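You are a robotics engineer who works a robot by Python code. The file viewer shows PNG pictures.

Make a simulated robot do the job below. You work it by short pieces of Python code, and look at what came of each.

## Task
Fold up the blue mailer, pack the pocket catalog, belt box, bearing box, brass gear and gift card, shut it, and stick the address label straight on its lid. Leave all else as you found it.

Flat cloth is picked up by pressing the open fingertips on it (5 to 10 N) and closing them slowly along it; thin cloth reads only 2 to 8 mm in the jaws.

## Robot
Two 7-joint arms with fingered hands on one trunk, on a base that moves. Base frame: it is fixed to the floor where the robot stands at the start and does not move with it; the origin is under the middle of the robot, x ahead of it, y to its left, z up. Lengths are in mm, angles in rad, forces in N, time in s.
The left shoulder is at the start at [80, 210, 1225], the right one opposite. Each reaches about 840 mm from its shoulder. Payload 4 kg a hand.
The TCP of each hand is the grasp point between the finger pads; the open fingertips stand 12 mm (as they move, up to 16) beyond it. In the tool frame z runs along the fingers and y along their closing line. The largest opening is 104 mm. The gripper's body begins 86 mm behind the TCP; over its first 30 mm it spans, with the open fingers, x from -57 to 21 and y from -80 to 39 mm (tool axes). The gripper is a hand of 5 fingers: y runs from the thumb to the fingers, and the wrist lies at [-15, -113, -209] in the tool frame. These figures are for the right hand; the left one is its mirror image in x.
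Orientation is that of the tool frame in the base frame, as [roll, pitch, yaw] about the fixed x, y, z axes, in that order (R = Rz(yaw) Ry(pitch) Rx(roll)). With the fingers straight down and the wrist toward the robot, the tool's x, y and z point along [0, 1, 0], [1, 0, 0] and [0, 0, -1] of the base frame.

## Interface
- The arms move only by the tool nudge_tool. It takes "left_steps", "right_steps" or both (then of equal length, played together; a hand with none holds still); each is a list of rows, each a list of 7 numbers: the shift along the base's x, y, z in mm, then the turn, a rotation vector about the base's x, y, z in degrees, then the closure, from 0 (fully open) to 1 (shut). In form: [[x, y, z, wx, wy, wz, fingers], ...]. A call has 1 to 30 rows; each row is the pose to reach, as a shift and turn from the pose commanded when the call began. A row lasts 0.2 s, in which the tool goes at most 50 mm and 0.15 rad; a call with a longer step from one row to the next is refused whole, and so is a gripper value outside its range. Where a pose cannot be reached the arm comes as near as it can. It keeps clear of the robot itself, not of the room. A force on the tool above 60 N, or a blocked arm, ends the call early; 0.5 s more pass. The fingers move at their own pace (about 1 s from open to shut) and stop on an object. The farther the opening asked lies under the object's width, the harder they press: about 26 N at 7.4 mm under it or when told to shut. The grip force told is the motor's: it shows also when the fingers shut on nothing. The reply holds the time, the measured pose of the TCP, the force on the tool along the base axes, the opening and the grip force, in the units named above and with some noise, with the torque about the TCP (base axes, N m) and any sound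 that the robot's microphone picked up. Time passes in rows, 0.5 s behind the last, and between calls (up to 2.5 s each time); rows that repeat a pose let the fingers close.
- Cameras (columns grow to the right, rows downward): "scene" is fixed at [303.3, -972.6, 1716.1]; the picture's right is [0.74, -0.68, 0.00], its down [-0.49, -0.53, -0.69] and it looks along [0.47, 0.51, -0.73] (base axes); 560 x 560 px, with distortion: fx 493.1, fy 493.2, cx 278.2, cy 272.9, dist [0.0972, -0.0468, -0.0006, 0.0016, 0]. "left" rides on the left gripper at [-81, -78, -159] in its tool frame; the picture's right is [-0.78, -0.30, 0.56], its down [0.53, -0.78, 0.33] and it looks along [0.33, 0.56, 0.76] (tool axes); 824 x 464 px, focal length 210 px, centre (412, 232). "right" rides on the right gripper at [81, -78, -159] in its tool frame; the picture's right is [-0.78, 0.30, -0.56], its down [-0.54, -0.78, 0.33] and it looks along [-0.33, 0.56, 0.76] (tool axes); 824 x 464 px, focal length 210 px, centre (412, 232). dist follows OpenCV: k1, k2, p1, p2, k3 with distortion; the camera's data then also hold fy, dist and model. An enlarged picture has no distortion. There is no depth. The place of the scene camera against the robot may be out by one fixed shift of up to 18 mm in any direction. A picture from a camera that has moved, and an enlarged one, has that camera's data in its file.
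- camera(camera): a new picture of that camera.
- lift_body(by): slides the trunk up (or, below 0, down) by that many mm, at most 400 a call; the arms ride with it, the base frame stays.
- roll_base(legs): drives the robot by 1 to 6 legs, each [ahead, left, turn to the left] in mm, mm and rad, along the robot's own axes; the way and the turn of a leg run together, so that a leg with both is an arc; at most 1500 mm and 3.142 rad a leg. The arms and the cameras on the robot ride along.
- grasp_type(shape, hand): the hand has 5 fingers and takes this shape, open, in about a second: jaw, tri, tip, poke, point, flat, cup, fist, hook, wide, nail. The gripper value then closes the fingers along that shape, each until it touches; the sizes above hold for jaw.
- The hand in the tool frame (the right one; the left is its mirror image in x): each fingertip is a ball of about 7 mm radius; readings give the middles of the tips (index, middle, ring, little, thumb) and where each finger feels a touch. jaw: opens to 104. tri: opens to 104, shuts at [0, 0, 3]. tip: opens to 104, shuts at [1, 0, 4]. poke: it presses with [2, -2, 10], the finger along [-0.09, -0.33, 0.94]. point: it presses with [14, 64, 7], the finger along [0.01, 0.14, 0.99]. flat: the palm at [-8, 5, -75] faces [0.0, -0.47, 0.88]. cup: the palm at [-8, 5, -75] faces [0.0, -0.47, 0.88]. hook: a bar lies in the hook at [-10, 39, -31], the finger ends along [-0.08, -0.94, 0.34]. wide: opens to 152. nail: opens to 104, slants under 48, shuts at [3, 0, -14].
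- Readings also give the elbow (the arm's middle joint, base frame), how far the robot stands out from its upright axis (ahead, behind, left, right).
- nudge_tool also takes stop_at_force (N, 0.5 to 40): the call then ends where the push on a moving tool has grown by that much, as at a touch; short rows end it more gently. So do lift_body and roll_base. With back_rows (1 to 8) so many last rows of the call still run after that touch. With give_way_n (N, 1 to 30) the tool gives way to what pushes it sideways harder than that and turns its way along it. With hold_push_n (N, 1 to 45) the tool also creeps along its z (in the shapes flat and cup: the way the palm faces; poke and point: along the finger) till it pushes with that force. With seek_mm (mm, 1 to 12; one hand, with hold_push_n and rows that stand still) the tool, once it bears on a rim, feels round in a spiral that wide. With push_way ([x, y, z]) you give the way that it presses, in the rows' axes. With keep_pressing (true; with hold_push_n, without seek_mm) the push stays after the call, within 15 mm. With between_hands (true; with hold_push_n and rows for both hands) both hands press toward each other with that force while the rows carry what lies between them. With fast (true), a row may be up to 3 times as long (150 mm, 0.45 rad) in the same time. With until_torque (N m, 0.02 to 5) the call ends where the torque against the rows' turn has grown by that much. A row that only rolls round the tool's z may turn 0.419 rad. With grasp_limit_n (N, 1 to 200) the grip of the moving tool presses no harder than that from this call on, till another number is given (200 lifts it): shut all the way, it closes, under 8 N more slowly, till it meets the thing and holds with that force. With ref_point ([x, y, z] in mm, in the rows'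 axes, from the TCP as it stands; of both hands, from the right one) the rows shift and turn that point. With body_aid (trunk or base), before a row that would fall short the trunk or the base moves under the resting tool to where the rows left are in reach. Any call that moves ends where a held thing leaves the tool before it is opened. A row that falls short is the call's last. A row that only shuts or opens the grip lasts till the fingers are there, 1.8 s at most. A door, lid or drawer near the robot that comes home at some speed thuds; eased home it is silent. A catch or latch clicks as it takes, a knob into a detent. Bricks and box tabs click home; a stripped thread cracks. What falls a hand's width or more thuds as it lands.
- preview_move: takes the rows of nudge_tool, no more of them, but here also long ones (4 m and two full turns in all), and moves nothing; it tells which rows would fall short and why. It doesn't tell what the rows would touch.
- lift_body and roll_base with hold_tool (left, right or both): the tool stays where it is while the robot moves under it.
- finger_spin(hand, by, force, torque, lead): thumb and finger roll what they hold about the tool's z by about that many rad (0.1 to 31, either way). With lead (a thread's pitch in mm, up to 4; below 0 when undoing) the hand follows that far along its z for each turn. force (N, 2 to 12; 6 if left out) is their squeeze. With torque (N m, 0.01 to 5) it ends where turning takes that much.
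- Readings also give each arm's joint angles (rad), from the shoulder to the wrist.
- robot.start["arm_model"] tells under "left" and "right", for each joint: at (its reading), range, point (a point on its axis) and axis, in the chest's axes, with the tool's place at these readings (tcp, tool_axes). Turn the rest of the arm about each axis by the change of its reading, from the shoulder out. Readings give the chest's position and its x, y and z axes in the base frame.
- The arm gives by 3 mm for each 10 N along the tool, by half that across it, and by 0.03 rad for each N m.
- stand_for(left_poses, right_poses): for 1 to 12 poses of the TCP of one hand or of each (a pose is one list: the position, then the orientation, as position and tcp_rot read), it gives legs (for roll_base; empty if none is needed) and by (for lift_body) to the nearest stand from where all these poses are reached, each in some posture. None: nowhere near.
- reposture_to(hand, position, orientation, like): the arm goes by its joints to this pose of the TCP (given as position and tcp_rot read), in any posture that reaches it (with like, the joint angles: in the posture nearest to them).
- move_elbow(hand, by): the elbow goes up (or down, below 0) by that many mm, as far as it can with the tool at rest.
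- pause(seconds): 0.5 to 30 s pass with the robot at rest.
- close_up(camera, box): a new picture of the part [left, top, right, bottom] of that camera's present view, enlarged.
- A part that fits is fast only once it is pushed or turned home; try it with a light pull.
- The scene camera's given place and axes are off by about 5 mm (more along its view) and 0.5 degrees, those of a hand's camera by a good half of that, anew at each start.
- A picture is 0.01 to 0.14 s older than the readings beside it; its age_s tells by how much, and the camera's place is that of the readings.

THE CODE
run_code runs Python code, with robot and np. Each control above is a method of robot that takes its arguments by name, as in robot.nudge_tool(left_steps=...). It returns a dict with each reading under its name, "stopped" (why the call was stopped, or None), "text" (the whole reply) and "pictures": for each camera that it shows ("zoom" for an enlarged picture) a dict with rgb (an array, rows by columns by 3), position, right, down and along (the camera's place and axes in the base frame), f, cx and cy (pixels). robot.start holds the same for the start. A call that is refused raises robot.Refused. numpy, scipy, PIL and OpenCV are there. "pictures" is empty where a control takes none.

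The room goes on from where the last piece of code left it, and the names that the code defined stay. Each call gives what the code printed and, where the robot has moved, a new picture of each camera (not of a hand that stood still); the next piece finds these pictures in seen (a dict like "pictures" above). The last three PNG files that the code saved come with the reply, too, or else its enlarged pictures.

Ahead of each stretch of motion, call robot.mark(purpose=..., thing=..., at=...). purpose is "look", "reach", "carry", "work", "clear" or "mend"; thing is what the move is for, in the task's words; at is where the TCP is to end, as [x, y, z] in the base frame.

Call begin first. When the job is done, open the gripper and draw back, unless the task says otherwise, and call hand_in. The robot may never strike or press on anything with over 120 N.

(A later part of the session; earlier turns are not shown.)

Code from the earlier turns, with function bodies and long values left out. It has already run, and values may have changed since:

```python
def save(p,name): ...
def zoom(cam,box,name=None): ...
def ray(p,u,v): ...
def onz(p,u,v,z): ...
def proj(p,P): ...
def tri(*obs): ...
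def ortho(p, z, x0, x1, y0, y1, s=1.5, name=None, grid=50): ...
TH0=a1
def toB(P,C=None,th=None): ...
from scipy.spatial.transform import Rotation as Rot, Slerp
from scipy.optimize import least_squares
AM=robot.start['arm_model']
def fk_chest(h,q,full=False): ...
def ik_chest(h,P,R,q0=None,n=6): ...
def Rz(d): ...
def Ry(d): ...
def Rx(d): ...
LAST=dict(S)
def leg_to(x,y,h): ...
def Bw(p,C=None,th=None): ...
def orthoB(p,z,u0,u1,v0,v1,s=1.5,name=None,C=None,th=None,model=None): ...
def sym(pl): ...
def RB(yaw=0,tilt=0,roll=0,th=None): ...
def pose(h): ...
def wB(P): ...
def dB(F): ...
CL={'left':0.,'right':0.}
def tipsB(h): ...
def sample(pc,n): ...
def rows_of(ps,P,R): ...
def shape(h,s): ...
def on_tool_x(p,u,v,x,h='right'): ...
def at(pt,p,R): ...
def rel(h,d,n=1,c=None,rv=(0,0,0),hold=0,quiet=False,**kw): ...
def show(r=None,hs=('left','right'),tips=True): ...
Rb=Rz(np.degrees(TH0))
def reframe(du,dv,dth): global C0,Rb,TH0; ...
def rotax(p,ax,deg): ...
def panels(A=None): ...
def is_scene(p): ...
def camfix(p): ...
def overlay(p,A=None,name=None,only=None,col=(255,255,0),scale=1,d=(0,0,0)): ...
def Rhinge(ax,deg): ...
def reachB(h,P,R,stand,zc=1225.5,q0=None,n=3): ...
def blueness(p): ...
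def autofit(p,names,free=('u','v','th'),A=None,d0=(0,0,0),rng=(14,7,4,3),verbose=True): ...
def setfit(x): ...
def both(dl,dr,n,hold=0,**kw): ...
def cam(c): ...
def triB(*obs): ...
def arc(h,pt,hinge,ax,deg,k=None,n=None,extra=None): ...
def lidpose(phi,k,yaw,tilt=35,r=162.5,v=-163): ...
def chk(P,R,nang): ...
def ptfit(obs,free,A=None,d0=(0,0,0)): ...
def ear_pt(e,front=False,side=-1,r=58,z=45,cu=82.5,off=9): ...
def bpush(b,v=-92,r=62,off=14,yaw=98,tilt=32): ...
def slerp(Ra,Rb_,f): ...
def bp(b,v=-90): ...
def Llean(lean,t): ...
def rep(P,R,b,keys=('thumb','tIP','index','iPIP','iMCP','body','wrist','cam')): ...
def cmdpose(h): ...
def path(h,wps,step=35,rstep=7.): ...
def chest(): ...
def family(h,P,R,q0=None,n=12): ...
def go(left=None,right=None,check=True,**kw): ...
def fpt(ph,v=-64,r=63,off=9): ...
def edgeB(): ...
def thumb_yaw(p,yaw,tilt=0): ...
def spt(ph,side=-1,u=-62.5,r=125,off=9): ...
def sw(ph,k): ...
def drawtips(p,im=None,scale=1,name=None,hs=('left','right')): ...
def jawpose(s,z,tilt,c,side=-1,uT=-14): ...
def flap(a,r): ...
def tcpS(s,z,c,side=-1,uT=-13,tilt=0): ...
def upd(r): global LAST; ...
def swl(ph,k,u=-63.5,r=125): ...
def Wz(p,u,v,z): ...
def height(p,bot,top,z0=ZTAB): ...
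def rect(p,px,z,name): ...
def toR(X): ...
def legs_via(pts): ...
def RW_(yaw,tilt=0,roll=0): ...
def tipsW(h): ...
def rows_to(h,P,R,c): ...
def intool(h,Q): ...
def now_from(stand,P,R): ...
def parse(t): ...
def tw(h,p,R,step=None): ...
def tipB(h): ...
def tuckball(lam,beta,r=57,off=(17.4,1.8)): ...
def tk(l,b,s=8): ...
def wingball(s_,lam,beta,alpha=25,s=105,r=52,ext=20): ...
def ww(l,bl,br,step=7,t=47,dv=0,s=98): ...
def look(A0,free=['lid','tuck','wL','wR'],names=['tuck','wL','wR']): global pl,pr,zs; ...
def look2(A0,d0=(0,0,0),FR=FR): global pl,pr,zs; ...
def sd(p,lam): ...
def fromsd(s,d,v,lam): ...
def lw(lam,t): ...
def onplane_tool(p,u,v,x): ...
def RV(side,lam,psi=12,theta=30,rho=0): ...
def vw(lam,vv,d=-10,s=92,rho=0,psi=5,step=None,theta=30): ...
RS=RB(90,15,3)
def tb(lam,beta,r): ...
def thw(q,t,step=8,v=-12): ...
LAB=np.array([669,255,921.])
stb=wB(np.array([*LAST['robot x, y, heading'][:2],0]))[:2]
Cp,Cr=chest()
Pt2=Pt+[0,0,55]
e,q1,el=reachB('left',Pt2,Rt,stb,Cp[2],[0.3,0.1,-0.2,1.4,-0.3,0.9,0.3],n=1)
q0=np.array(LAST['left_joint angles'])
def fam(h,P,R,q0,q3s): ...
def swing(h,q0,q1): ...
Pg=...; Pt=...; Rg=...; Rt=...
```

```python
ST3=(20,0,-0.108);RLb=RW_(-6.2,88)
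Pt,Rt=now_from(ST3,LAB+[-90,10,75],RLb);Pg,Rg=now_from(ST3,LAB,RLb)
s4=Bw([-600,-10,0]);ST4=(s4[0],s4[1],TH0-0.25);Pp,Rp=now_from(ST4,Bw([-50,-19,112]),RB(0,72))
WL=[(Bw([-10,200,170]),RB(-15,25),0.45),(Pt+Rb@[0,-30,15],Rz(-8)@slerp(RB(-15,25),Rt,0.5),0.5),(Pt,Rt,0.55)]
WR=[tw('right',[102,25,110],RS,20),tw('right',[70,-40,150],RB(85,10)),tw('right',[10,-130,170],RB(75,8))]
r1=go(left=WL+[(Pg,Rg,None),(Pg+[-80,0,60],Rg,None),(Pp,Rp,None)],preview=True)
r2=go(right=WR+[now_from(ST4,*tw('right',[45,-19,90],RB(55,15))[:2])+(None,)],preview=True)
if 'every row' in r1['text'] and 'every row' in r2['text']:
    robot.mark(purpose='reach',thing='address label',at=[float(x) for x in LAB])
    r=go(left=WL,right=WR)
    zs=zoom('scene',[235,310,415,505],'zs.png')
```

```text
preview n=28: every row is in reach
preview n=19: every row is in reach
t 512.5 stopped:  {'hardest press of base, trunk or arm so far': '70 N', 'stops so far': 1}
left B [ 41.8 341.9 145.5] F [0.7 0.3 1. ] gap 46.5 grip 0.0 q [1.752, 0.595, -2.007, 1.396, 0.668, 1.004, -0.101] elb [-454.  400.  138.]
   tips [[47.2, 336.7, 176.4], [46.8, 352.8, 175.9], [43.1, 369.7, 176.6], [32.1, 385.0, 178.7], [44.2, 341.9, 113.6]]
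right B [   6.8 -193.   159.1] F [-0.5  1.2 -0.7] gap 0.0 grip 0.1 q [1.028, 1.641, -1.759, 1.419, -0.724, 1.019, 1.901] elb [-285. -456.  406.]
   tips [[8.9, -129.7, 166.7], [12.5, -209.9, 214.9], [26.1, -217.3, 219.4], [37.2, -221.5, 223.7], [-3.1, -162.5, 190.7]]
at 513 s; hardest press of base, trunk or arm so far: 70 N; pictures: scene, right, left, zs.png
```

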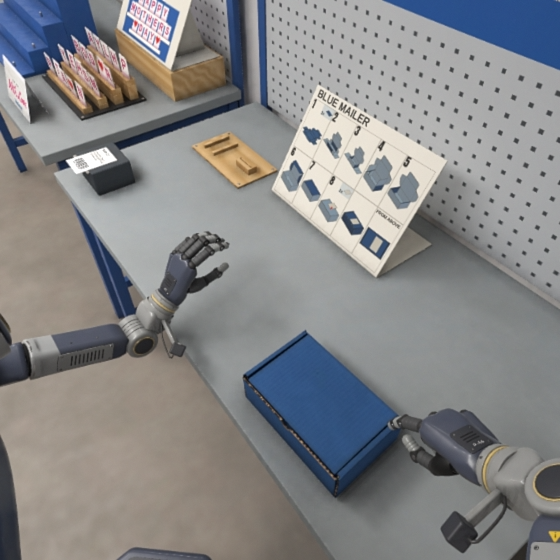

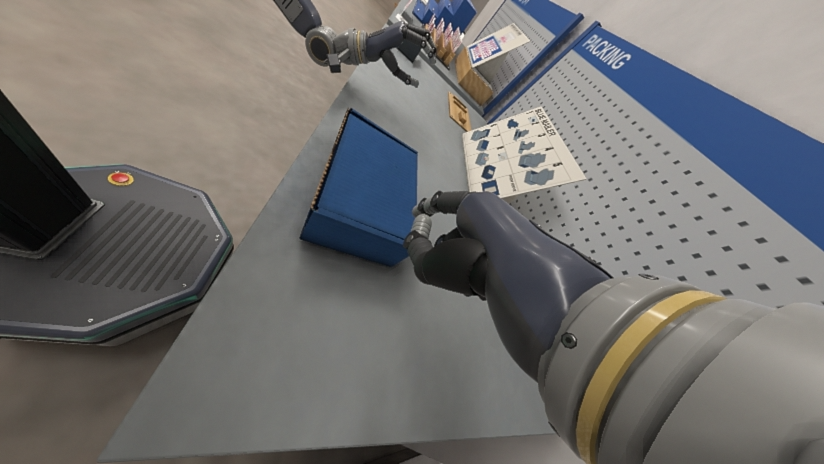

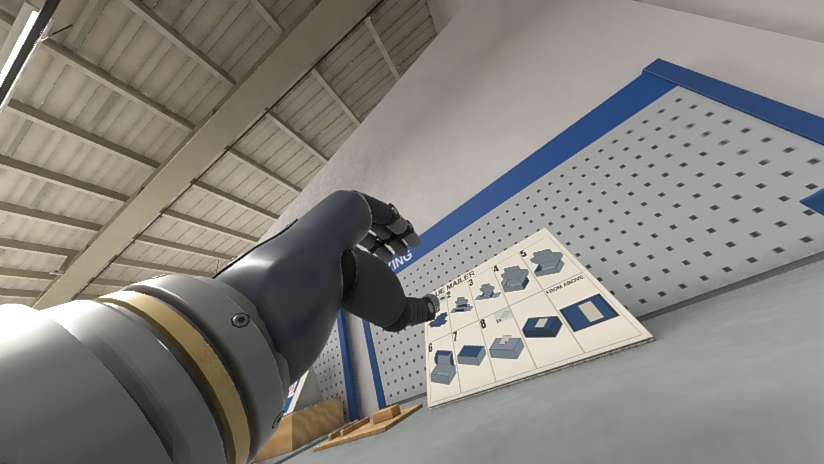

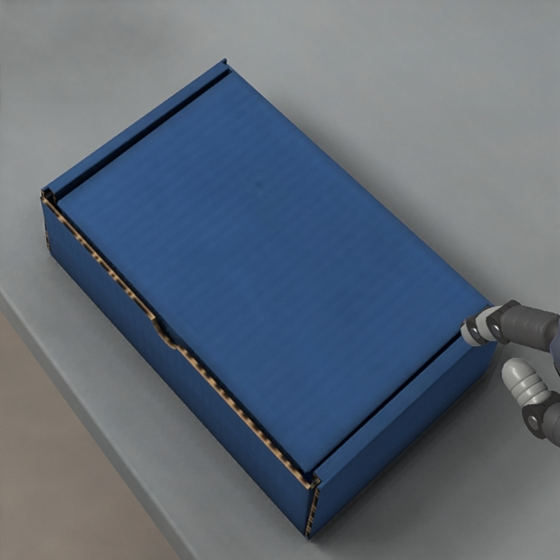

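```python
r=upd(robot.roll_base(legs=[leg_to(*ST3)]));show(r,tips=False);print(LAST['robot x, y, heading'],pose('left')[0])
l1=zoom('left',[380,300,640,464],'l1.png');l2=zoom('right',[260,0,480,130],'l2.png');l3=zoom('scene',[20,110,140,210],'l3.png')
```

```text
t 516.3 stopped:  {'hardest press of base, trunk or arm so far': '70 N', 'stops so far': 1}
left B [-102.1  946.9  145.7] F [ 0.2  0.  -0.1] gap 46.5 grip 0.0 q [1.751, 0.595, -2.005, 1.395, 0.668, 1.002, -0.101] elb [-594. 1037.  139.]
right B [-165.   415.5  158.1] F [-0.1  0.3  0.1] gap 0.0 grip 0.1 q [1.026, 1.641, -1.759, 1.419, -0.726, 1.018, 1.902] elb [-472.  168.  405.]
[20.9, -10.2, -0.113] [586.7 256.8 996.7]
at 516 s; hardest press of base, trunk or arm so far: 70 N; pictures: scene, right, left, l1.png, l2.png, l3.png
```

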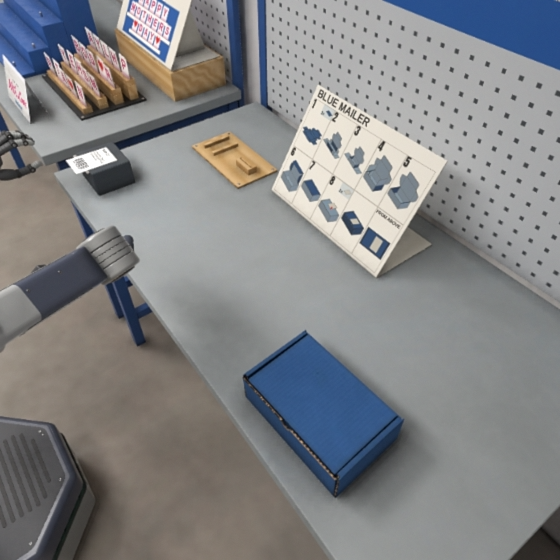

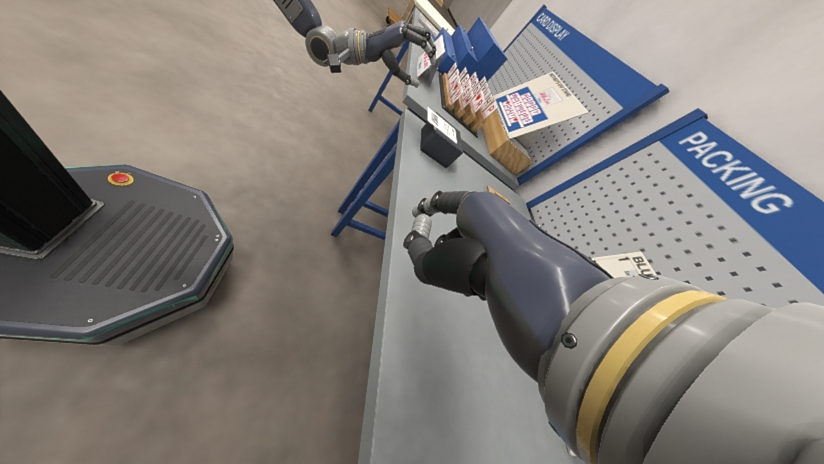

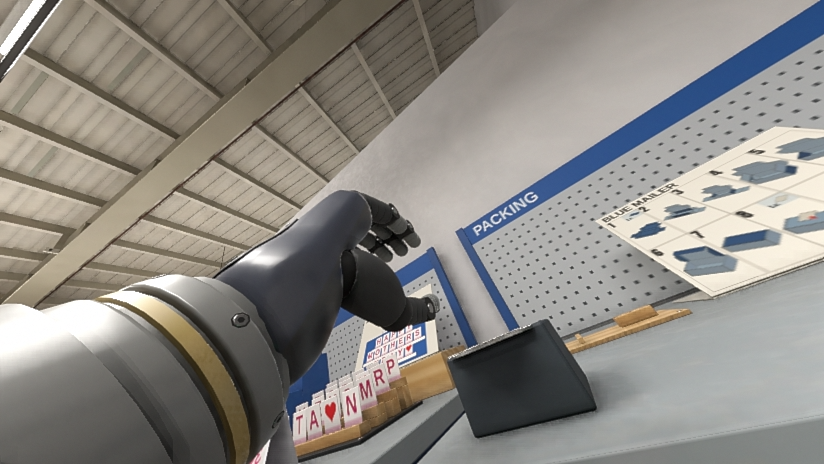

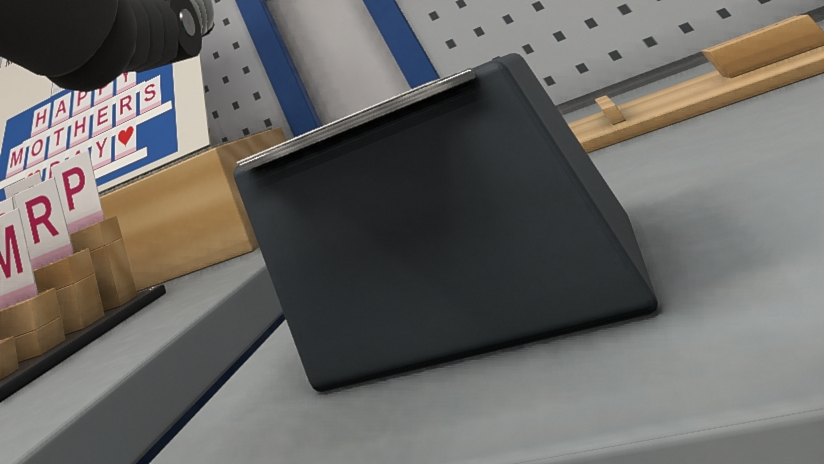

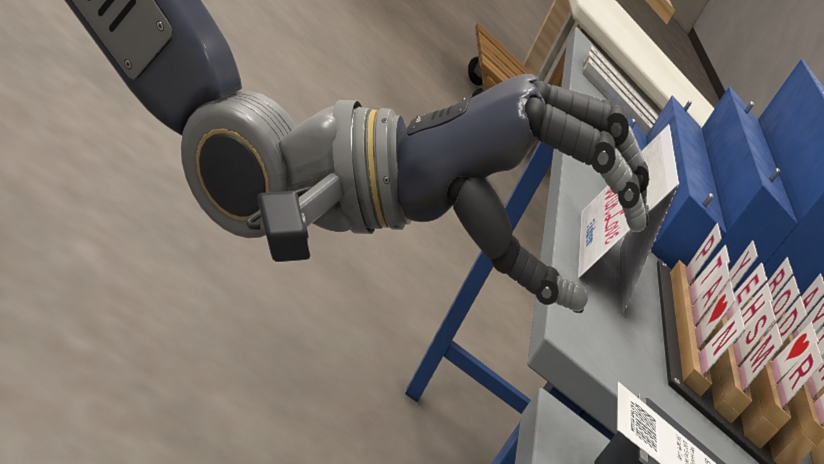

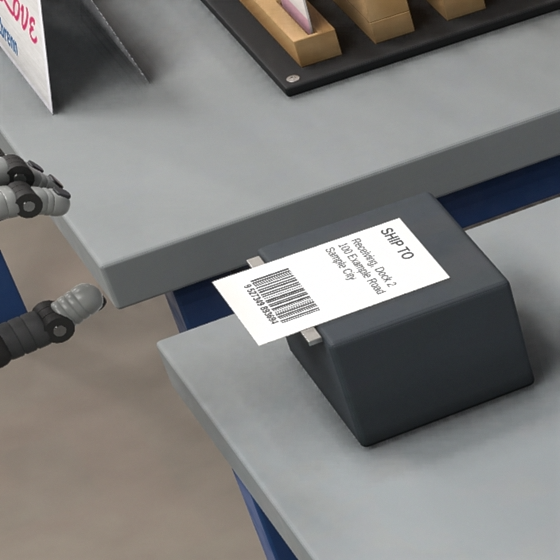

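```python
l1b=zoom('left',[440,315,540,372],'l1b.png');l2b=zoom('right',[405,90,475,160],'l2b.png')
print(l1b['position'])
print('bar R',tri((l1,474,72),(camfix(l3),310,342)),'bar L',tri((l1,238,163),(camfix(l3),247,259)))
print('thumb proj',proj(camfix(l3),tipsW('left')[[0,4]]).round(0),proj(l2,tipsW('left')[[0,4]]).round(0))
for z in(921,924): print([onz(camfix(l3),*q,z).round(1) for q in[(213,281),(258,345),(449,277),(400,218)]])
```

```text
[416.2 195.  924.5]
bar R (array([674.21, 195.14, 926.14]), [3.2, 3.2]) bar L (array([687.29, 294.57, 927.32]), [3.0, 3.0])
thumb proj [[ 66. 205.]
 [ 98. 303.]] [[629. 217.]
 [568. 298.]]
[array([665.5, 302.6, 921. ]), array([654.8, 225.8, 921. ]), array([769.7, 212.1, 921. ]), array([780.2, 287.9, 921. ])]
[array([664.1, 297.9, 924. ]), array([653.4, 221.3, 924. ]), array([767.9, 207.7, 924. ]), array([778.3, 283.2, 924. ])]
at 516 s; hardest press of base, trunk or arm so far: 70 N; pictures: l1b.png, l2b.png
```

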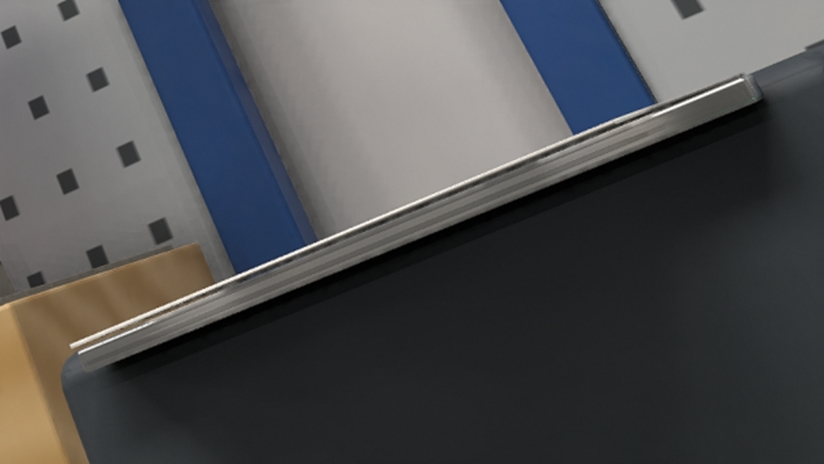

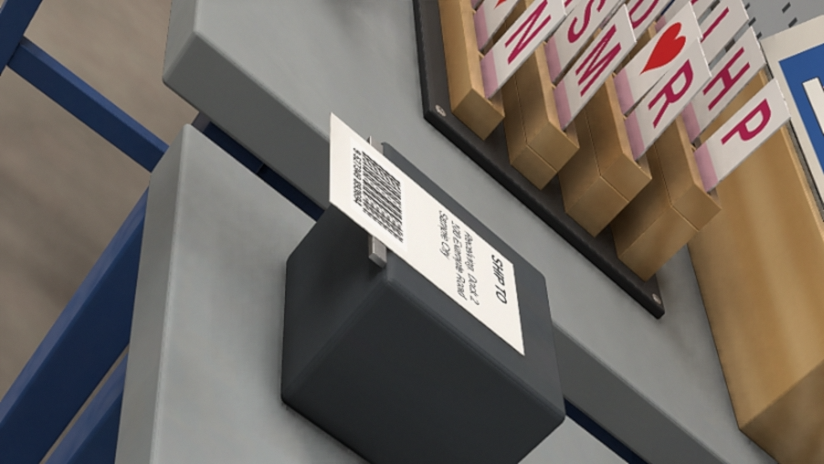

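```python
NL=tri((l1b,71,346),(l2b,331,113));print('near left',NL,tri((l1b,71,346),(l2b,331,113),(camfix(l3),213,281)))
print('near right',tri((l1b,655,107),(l2b,329,202)))
print('bar R',tri((l1b,745,77),(l2b,369,253)))
for z in(924.5,926): 
    Q=np.array([onz(l2b,*q,z) for q in[(331,113),(329,202),(524,355),(513,264)]]);print(Q.round(1).tolist(),np.linalg.norm(Q-np.roll(Q,1,0),axis=1).round(1),onz(l2b,369,253,z))
```

```text
near left (array([671.36, 287.99, 926.49]), [1.5, 1.5]) (array([665.73, 286.44, 927.98]), [3.1, 4.3, 5.2])
near right (array([657.26, 205.22, 927.56]), [2.6, 2.6])
bar R (array([679.79, 194.22, 925.88]), [1.4, 1.4])
[[675.2, 297.8, 924.5], [663.5, 219.3, 924.5], [779.1, 206.0, 924.5], [790.8, 283.6, 924.5]] [116.4  79.4 116.4  78.5] [683.09 200.94 924.5 ]
[[673.4, 293.6, 926.0], [661.8, 215.6, 926.0], [776.6, 202.5, 926.0], [788.2, 279.6, 926.0]] [115.7  78.9 115.6  78. ] [681.23 197.45 926.  ]
at 516 s; hardest press of base, trunk or arm so far: 70 N; pictures: none, as the robot has not moved
```

```python
LAB=np.array([671,246,926.]);RLb=RW_(-6.6,89)
fw=np.array([np.cos(np.radians(-6.6)),np.sin(np.radians(-6.6)),0])
r=go(left=[(LAB-fw*55+[0,0,12],RLb,0.65),(LAB-fw*30,RLb,0.68,15)],tips=False);print(pose('left')[0],tipsW('left').round(1))
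l1b=zoom('left',[380,200,500,320],'l1b.png');l2b=zoom('right',[385,75,465,155],'l2b.png');l3=zoom('scene',[30,125,120,205],'l3.png')
```

```text
t 517.6 stopped:  {'hardest press of base, trunk or arm so far': '70 N', 'stops so far': 1}
left B [-48.3 944.2  74.5] F [-0.2  0.8 -0.2] gap 29.8 grip 0.2 q [1.21, 0.532, -1.641, 0.885, 0.682, 1.243, -0.017] elb [-512. 1008.  126.]
[640.3 252.  925.5] [[643.7 245.5 948.2]
 [646.1 262.5 949.4]
 [644.3 277.9 949.7]
 [633.6 296.3 951.7]
 [642.7 251.8 902.8]]
at 518 s; hardest press of base, trunk or arm so far: 70 N; pictures: scene, left, l1b.png, l2b.png, l3.png
```

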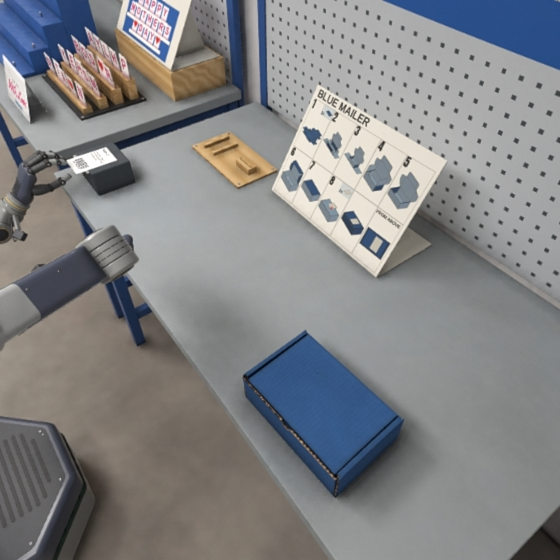

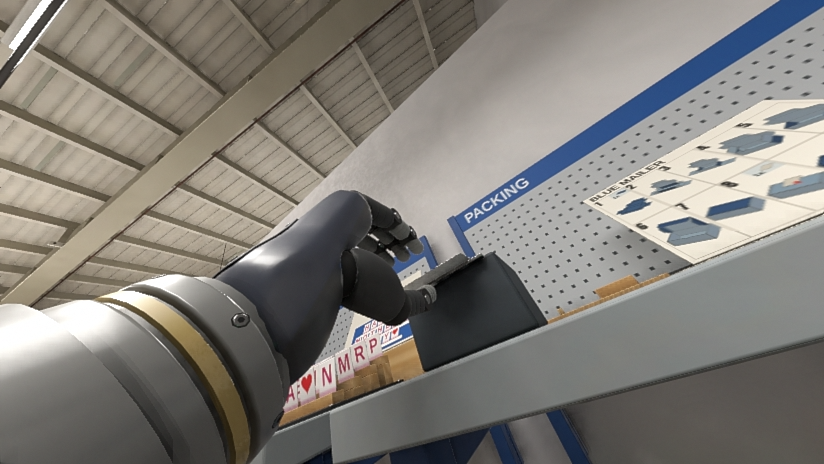

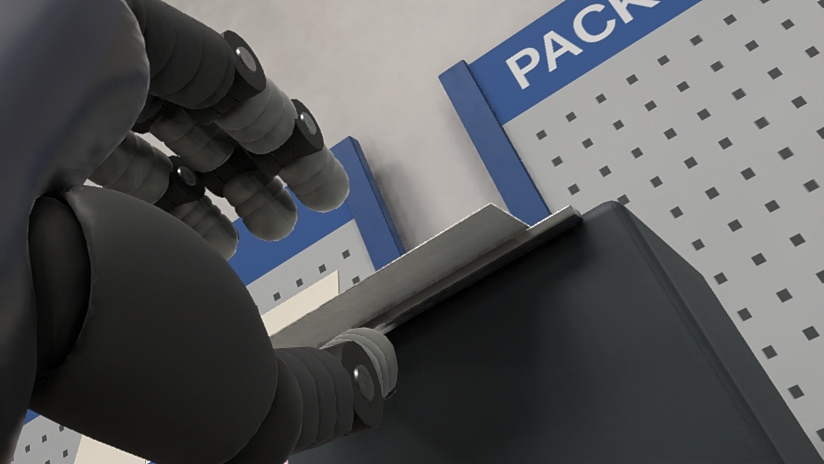

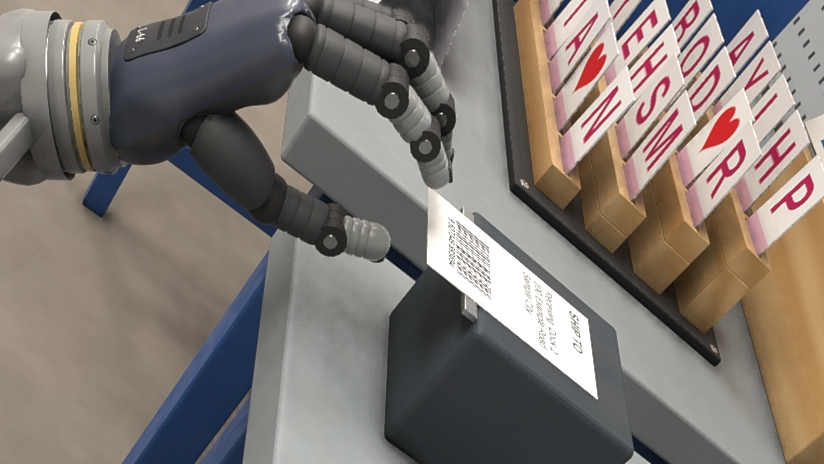

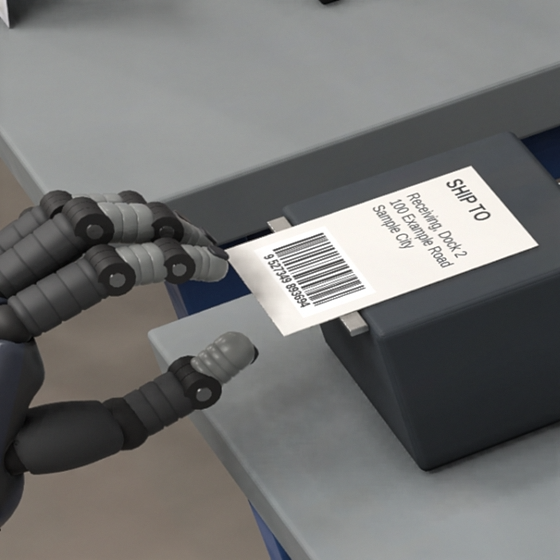

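```python
print('NR',tri((l1b,491,203),(l2b,427,264)),'bar R',tri((l1b,569,206),(l2b,465,309)))
print('idx by cams',tri((l1b,322,185),(l2b,438,175)),'thumb',tri((l1b,368,358),(l2b,372,240)))
print(proj(l2b,tipsW('left')[[0,4]]).round(0),proj(l1b,tipsW('left')[[0,4]]).round(0),proj(camfix(l3),tipsW('left')[[0,4]]).round(0))
print([onz(camfix(l3),*q,926).round(1) for q in[(226,250),(284,335),(352,331)]])
```

```text
NR (array([659.66, 210.73, 928.4 ]), [1.4, 1.4]) bar R (array([682.03, 195.68, 927.31]), [1.8, 1.8])
idx by cams (array([652.48, 246.54, 951.05]), [0.3, 0.3]) thumb (array([648.85, 251.18, 905.02]), [2.1, 2.1])
[[420. 171.]
 [359. 241.]] [[313. 180.]
 [350. 359.]] [[218. 272.]
 [241. 356.]]
[array([664.3, 293.8, 926. ]), array([653. , 218.3, 926. ]), array([675.7, 201.4, 926. ])]
at 518 s; hardest press of base, trunk or arm so far: 70 N; pictures: none, as the robot has not moved
```

```python
LAB=np.array([668.5,246,926.]);
r=go(left=[(LAB,RLb,0.75,9)],tips=False)
if not r['stopped']:
    r=upd(robot.nudge_tool(left_steps=[[0,0,0,0,0,0,0.85]]+[[0,0,0,0,0,0,1.0]]*4,grasp_limit_n=14));CL['left']=1.0
    show(r,['left'],False);print(pose('left')[0],r['left_fingertips'])
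l1b=zoom('left',[380,200,500,320],'l1b.png');l2b=zoom('right',[385,75,465,155],'l2b.png');l3=zoom('scene',[40,125,130,205],'l3.png')
```

```text
t 518.8 stopped:  {'hardest press of base, trunk or arm so far': '70 N', 'stops so far': 1}
left B [-19.  938.2  74.6] F [ 0.2  0.4 -0.5] gap 24.6 grip 0.0 q [1.023, 0.569, -1.527, 0.78, 0.742, 1.253, -0.017] elb [-480. 1007.  131.]
t 521.4 stopped:  {'left_mean force': [0.08, 0.05, 1.27], 'left_touch': [[-4.8, -2.5, 4.2], [10.5, -1.2, 3.0], [27.2, -1.6, 0.7], [41.4, -1.9, -9.9], [-1.1, -2.2, 0.7]], 'right_mean force': [-0.04, -0.06, 0.0], 'hardest press of base, trunk or arm so far': '70 N', 'stops so far': 1}
left B [-20.6 937.9  77. ] F [-0.7 -0.8  3. ] gap 0.6 grip 14.5 q [1.026, 0.571, -1.527, 0.784, 0.738, 1.253, -0.019] elb [-481. 1006.  130.]
[667.8 244.6 928. ] [[-4.5, 2.8, 4.2], [11.0, 4.2, 3.4], [28.3, 3.4, -0.1], [42.7, 1.5, -11.8], [-0.4, -8.5, 1.0]]
at 521 s; hardest press of base, trunk or arm so far: 70 N; pictures: scene, left, l1b.png, l2b.png, l3.png
```

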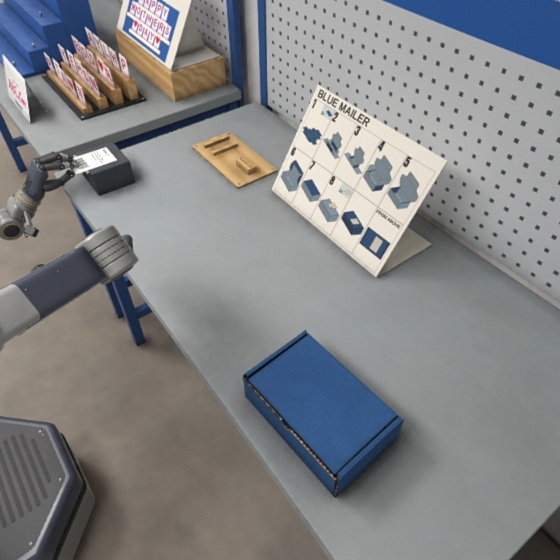

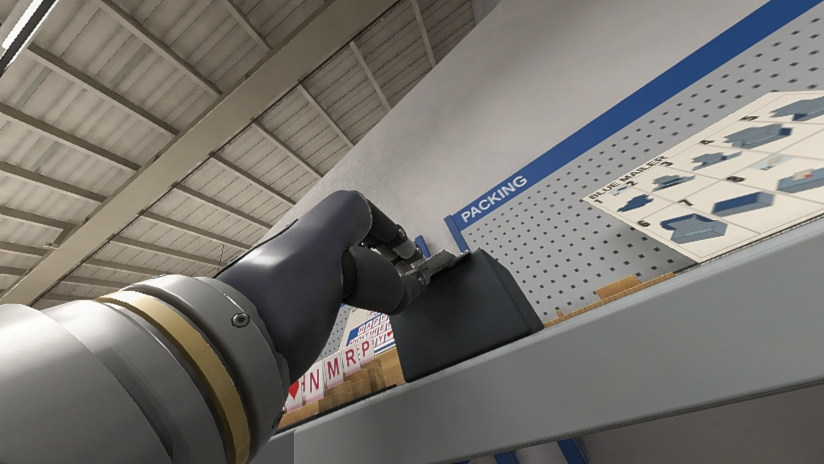

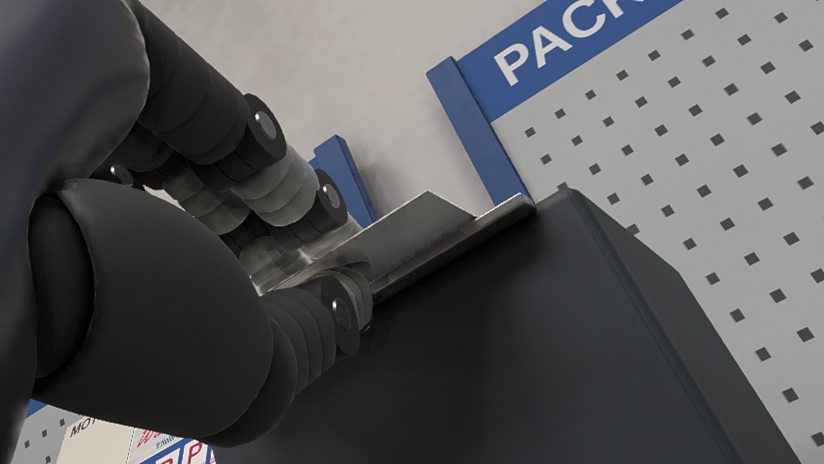

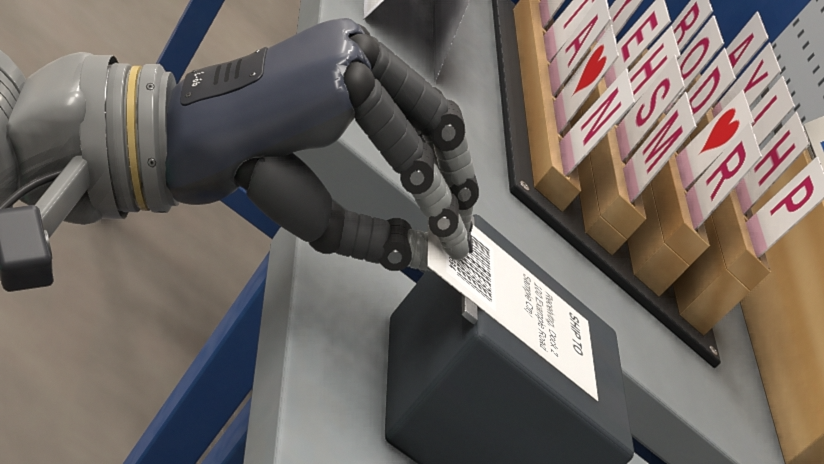

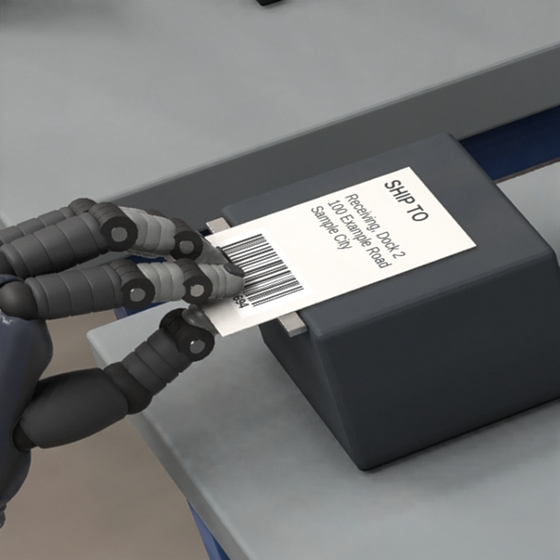

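```python
robot.mark(purpose='carry',thing='address label',at=[float(x) for x in Bw([-50,-19,112])])
rows=[[float(-fw[0]*d),float(-fw[1]*d),float(0.15*d),0,0,0,1.0] for d in(4,8,13,19,25)]
r=upd(robot.nudge_tool(left_steps=rows,stop_at_force=12));show(r,['left'],False);print(pose('left')[0],r['left_fingertips'])
l1b=zoom('left',[380,200,500,320],'l1b.png');l2b=zoom('right',[385,75,465,155],'l2b.png');l3=zoom('scene',[40,125,130,205],'l3.png')
```

```text
t 522.9 stopped:  {'left_touch': [[-7.3, -1.9, 3.6], [10.0, -2.6, 3.5], [28.5, -2.9, 3.3], None, [-0.3, -4.0, 1.5]], 'hardest press of base, trunk or arm so far': '70 N', 'stops so far': 1}
left B [-43.9 939.5  78.8] F [ 0.1  0.1 -0.6] gap 0.0 grip 14.3 q [1.199, 0.538, -1.639, 0.901, 0.696, 1.227, -0.035] elb [-511. 1013.  123.]
[644.6 247.1 929.8] [[-7.3, 2.6, 4.7], [10.7, 2.8, 2.5], [27.7, 1.4, 0.0], [43.0, 1.0, -13.6], [0.4, -8.5, 2.0]]
at 523 s; hardest press of base, trunk or arm so far: 70 N; pictures: scene, left, l1b.png, l2b.png, l3.png
```

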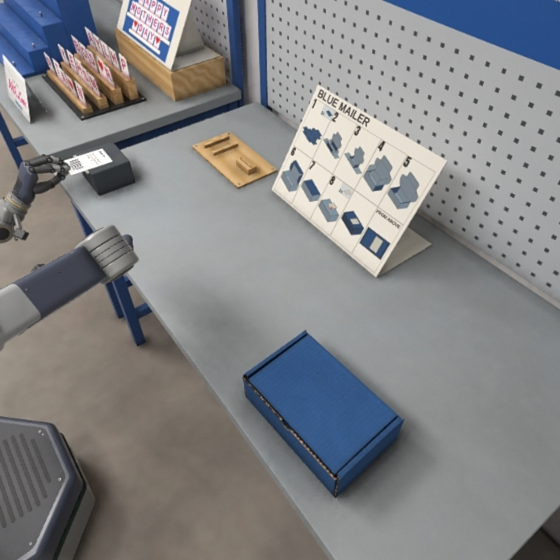

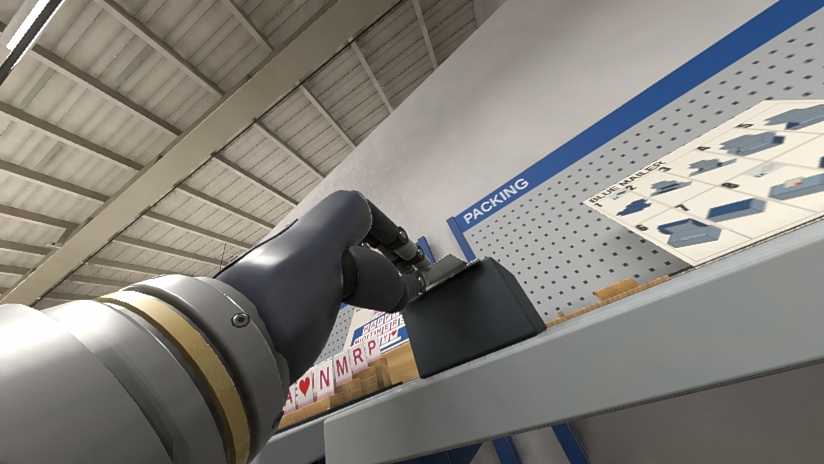

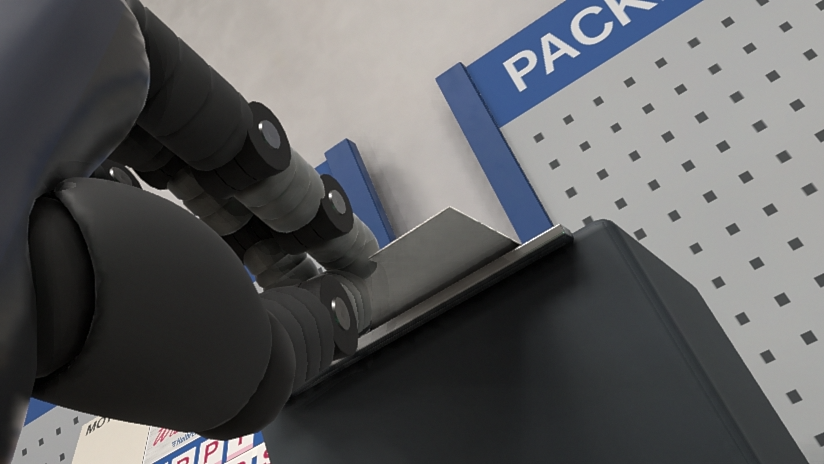

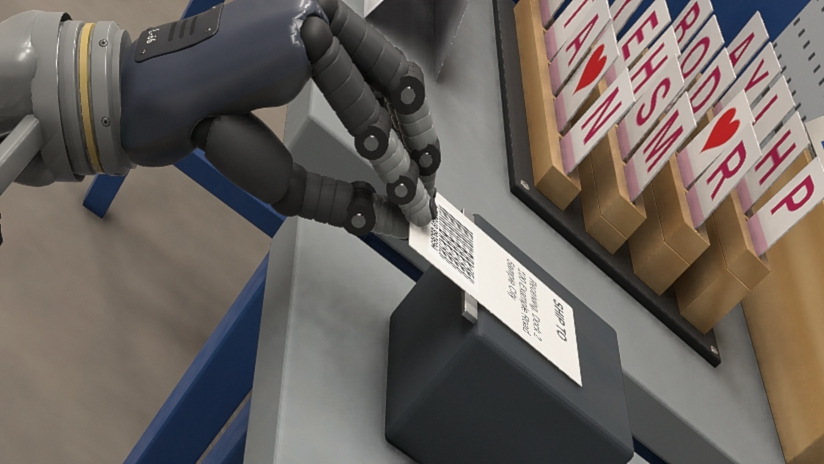

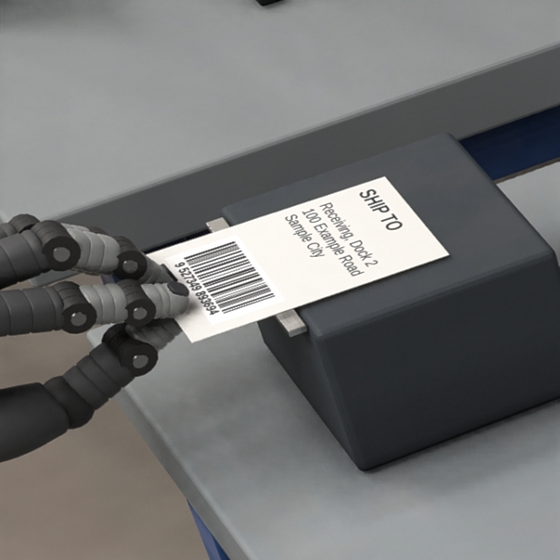

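```python
Q=np.array([onz(l2b,*q,927) for q in[(409,244),(581,386),(572,293)]]);print(Q.round(1),intool('left',Q).round(1))
robot.mark(purpose='mend',thing='address label',at=[659.,245.,929.])
f=lambda d,z,c:[float(fw[0]*d),float(fw[1]*d),z,0,0,0,c]
r=upd(robot.nudge_tool(left_steps=[f(0,-0.7,0.86),f(0,-1,0.84),f(7,-1,0.84),f(14,-1,0.84),f(14,-1,0.84),f(14,-1,1.0),f(14,-1,1.0),f(14,-1,1.0)],grasp_limit_n=22));CL['left']=1.0
show(r,['left'],False);print(pose('left')[0],r['left_fingertips'])
l1b=zoom('left',[380,200,500,320],'l1b.png');l2b=zoom('right',[385,75,465,155],'l2b.png');l3=zoom('scene',[40,125,130,205],'l3.png')
```

```text
[[648.4 216.1 927. ]
 [760.1 197.1 927. ]
 [774.2 287.6 927. ]] [[-30.4  -2.7   7.3]
 [-36.8  -0.7 120.4]
 [ 54.7  -0.7 124.3]]
t 526.4 stopped:  {'left_mean force': [-0.01, 0.11, 0.02], 'left_touch': [[-9.8, 2.5, 4.5], [9.6, -0.2, 3.3], [27.5, -1.4, 0.1], None, [-1.9, 0.1, 3.0]], 'right_mean force': [-0.12, 0.04, 0.01], 'hardest press of base, trunk or arm so far': '70 N', 'stops so far': 1}
left B [-29.  938.   79.3] F [-0.4 -0.7 -0.5] gap 0.0 grip 21.7 q [1.107, 0.555, -1.581, 0.846, 0.724, 1.236, -0.031] elb [-496. 1012.  127.]
[659.4 245.  930.3] [[-9.9, 5.3, 4.6], [10.4, 5.1, 2.3], [27.4, 2.5, 0.0], [42.4, 3.7, -12.0], [-2.7, -3.7, 3.3]]
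at 526 s; hardest press of base, trunk or arm so far: 70 N; pictures: scene, left, l1b.png, l2b.png, l3.png
```

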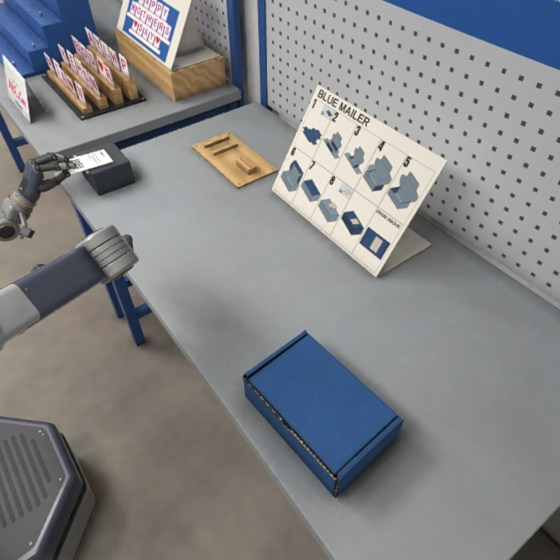

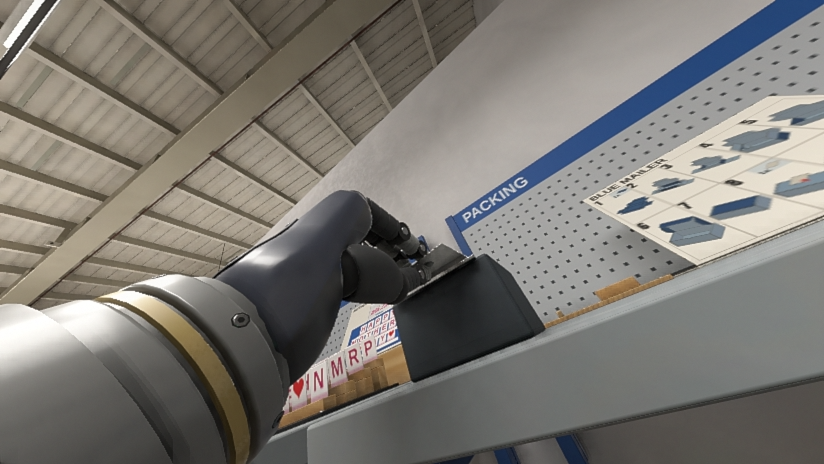

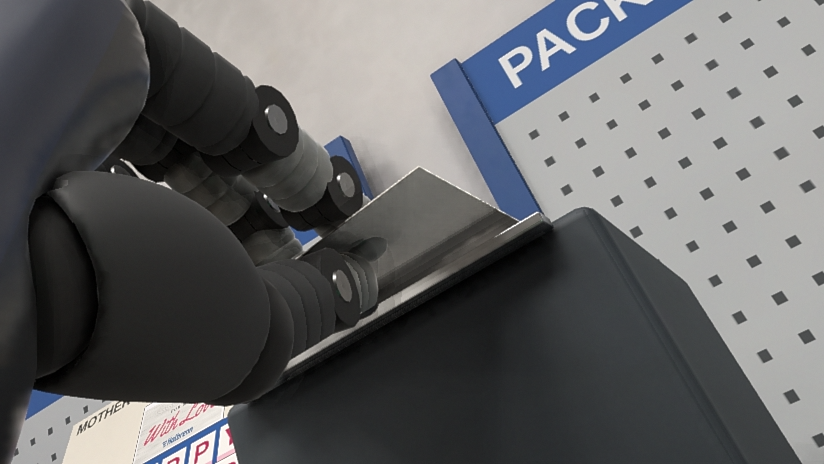

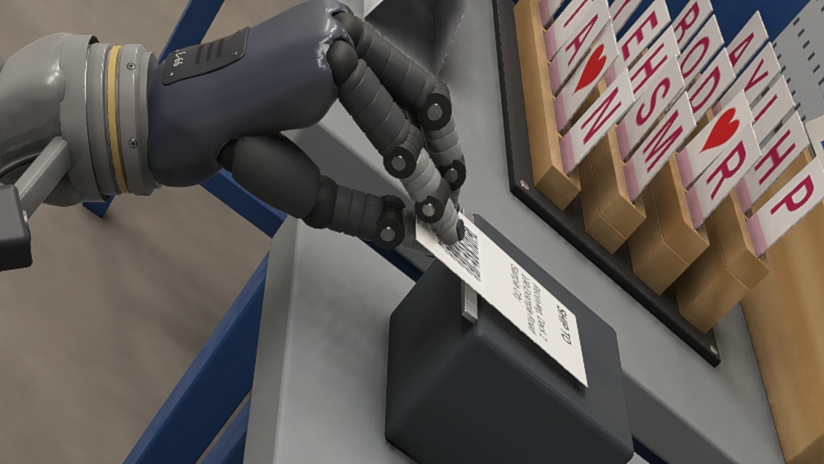

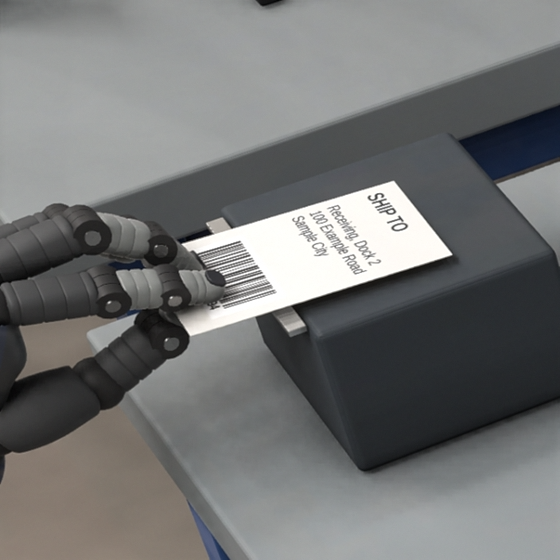

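```python
Pc_,Rc_=now_from(ST4,Bw([-70,-19,165]),RB(0,80));print(Pc_)
Pl,Rl=pose('left')
robot.mark(purpose='carry',thing='address label',at=[float(x) for x in Bw([-50,-19,112])])
r=go(left=[(Pl-fw*8+[0,0,22],Rl,None,10),(Pl-fw*45+[0,-20,65],Rl,None,22),(Pc_,Rc_,None,28)],tips=False)
print(r['left_fingertips'])
l1b=zoom('left',[380,200,520,340],'l1b.png')
```

```text
[ 547.16   53.37 1016.  ]
t 529.4 stopped:  {'left_touch': [[-8.3, 2.2, 4.8], [10.3, -0.5, 3.0], [26.9, -0.6, -1.2], [41.9, -2.9, -10.4], [0.9, 0.6, 2.8]], 'hardest press of base, trunk or arm so far': '70 N', 'stops so far': 1}
left B [-135.2  742.   165.4] F [-0.1  0.4 -0.3] gap 0.0 grip 21.7 q [1.485, 0.225, -2.25, 1.644, 1.176, 1.119, -1.23] elb [-562.  944.   95.]
[[-6.7, 6.1, 4.4], [10.4, 5.1, 2.3], [26.5, 1.6, 0.3], [42.4, 3.7, -12.0], [-0.8, -4.1, 3.0]]
at 529 s; hardest press of base, trunk or arm so far: 70 N; pictures: scene, left, l1b.png
```

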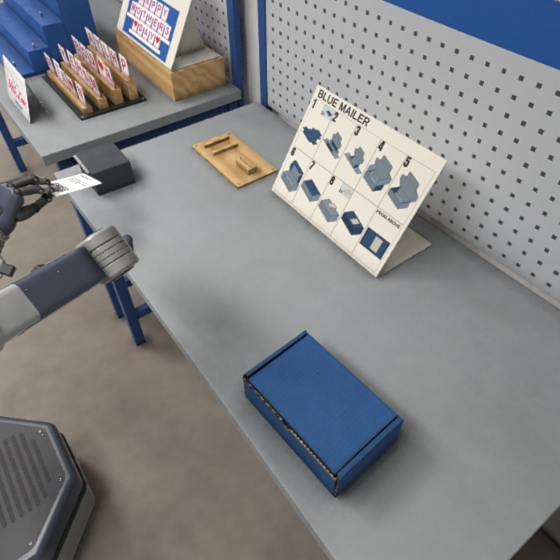

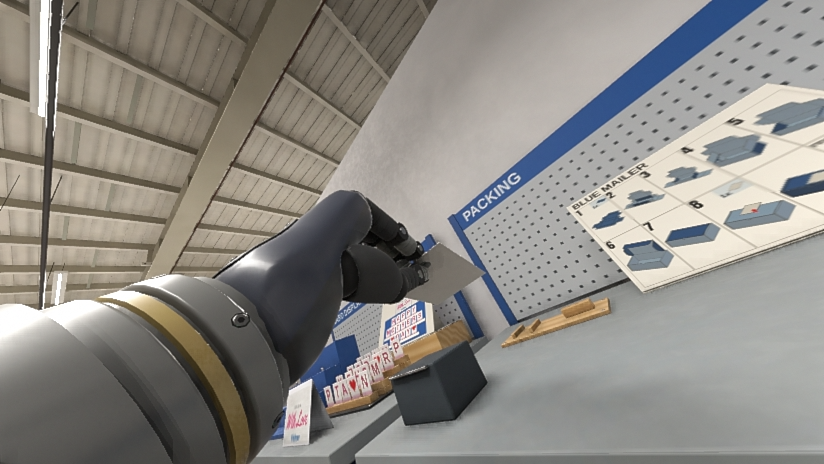

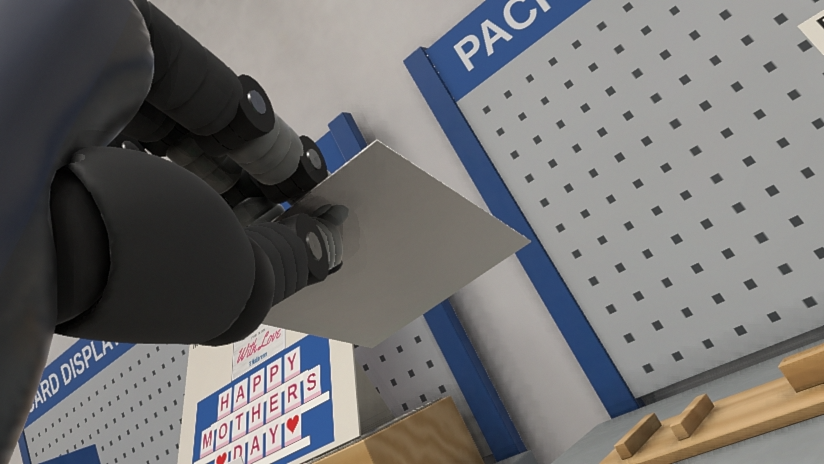

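```python
print(ST4)
r=upd(robot.roll_base(legs=[leg_to(*ST4)]));show(r,tips=False);print(LAST['robot x, y, heading'],LAST['right_elbow'])
l1c=zoom('left',[380,200,520,340],'l1c.png');zs=zoom('scene',[235,310,415,505],'zs.png');pr=cam('right')
P,R=pose('left');print(proj(pr,[P,P+R@[0,0,110]]))
```

```text
(np.float64(51.635449339910835), np.float64(-679.8631869707891), np.float64(-0.2892386713659824))
t 533.4 stopped:  {'left_touch': [[-7.2, 1.9, 4.9], [8.9, -0.2, 2.9], [27.5, -1.0, -0.4], [41.4, -1.5, -10.0], [0.2, 1.2, 3.0]], 'hardest press of base, trunk or arm so far': '70 N', 'stops so far': 1}
left B [-71.9 -15.8 165.5] F [-0.5  0.6  0.2] gap 0.0 grip 21.9 q [1.487, 0.229, -2.25, 1.642, 1.176, 1.119, -1.225] elb [-457.  252.   91.]
right B [-155.3 -333.6  159.7] F [ 0.7  0.1 -0.9] gap 0.0 grip 0.1 q [1.026, 1.641, -1.761, 1.422, -0.726, 1.016, 1.902] elb [-497. -525.  409.]
[57.8, -679.6, -0.284] [134.3, -1198.2, 1259.7]
[[419.21  99.22]
 [452.16 132.93]]
at 533 s; hardest press of base, trunk or arm so far: 70 N; pictures: scene, right, left, l1c.png, zs.png
```

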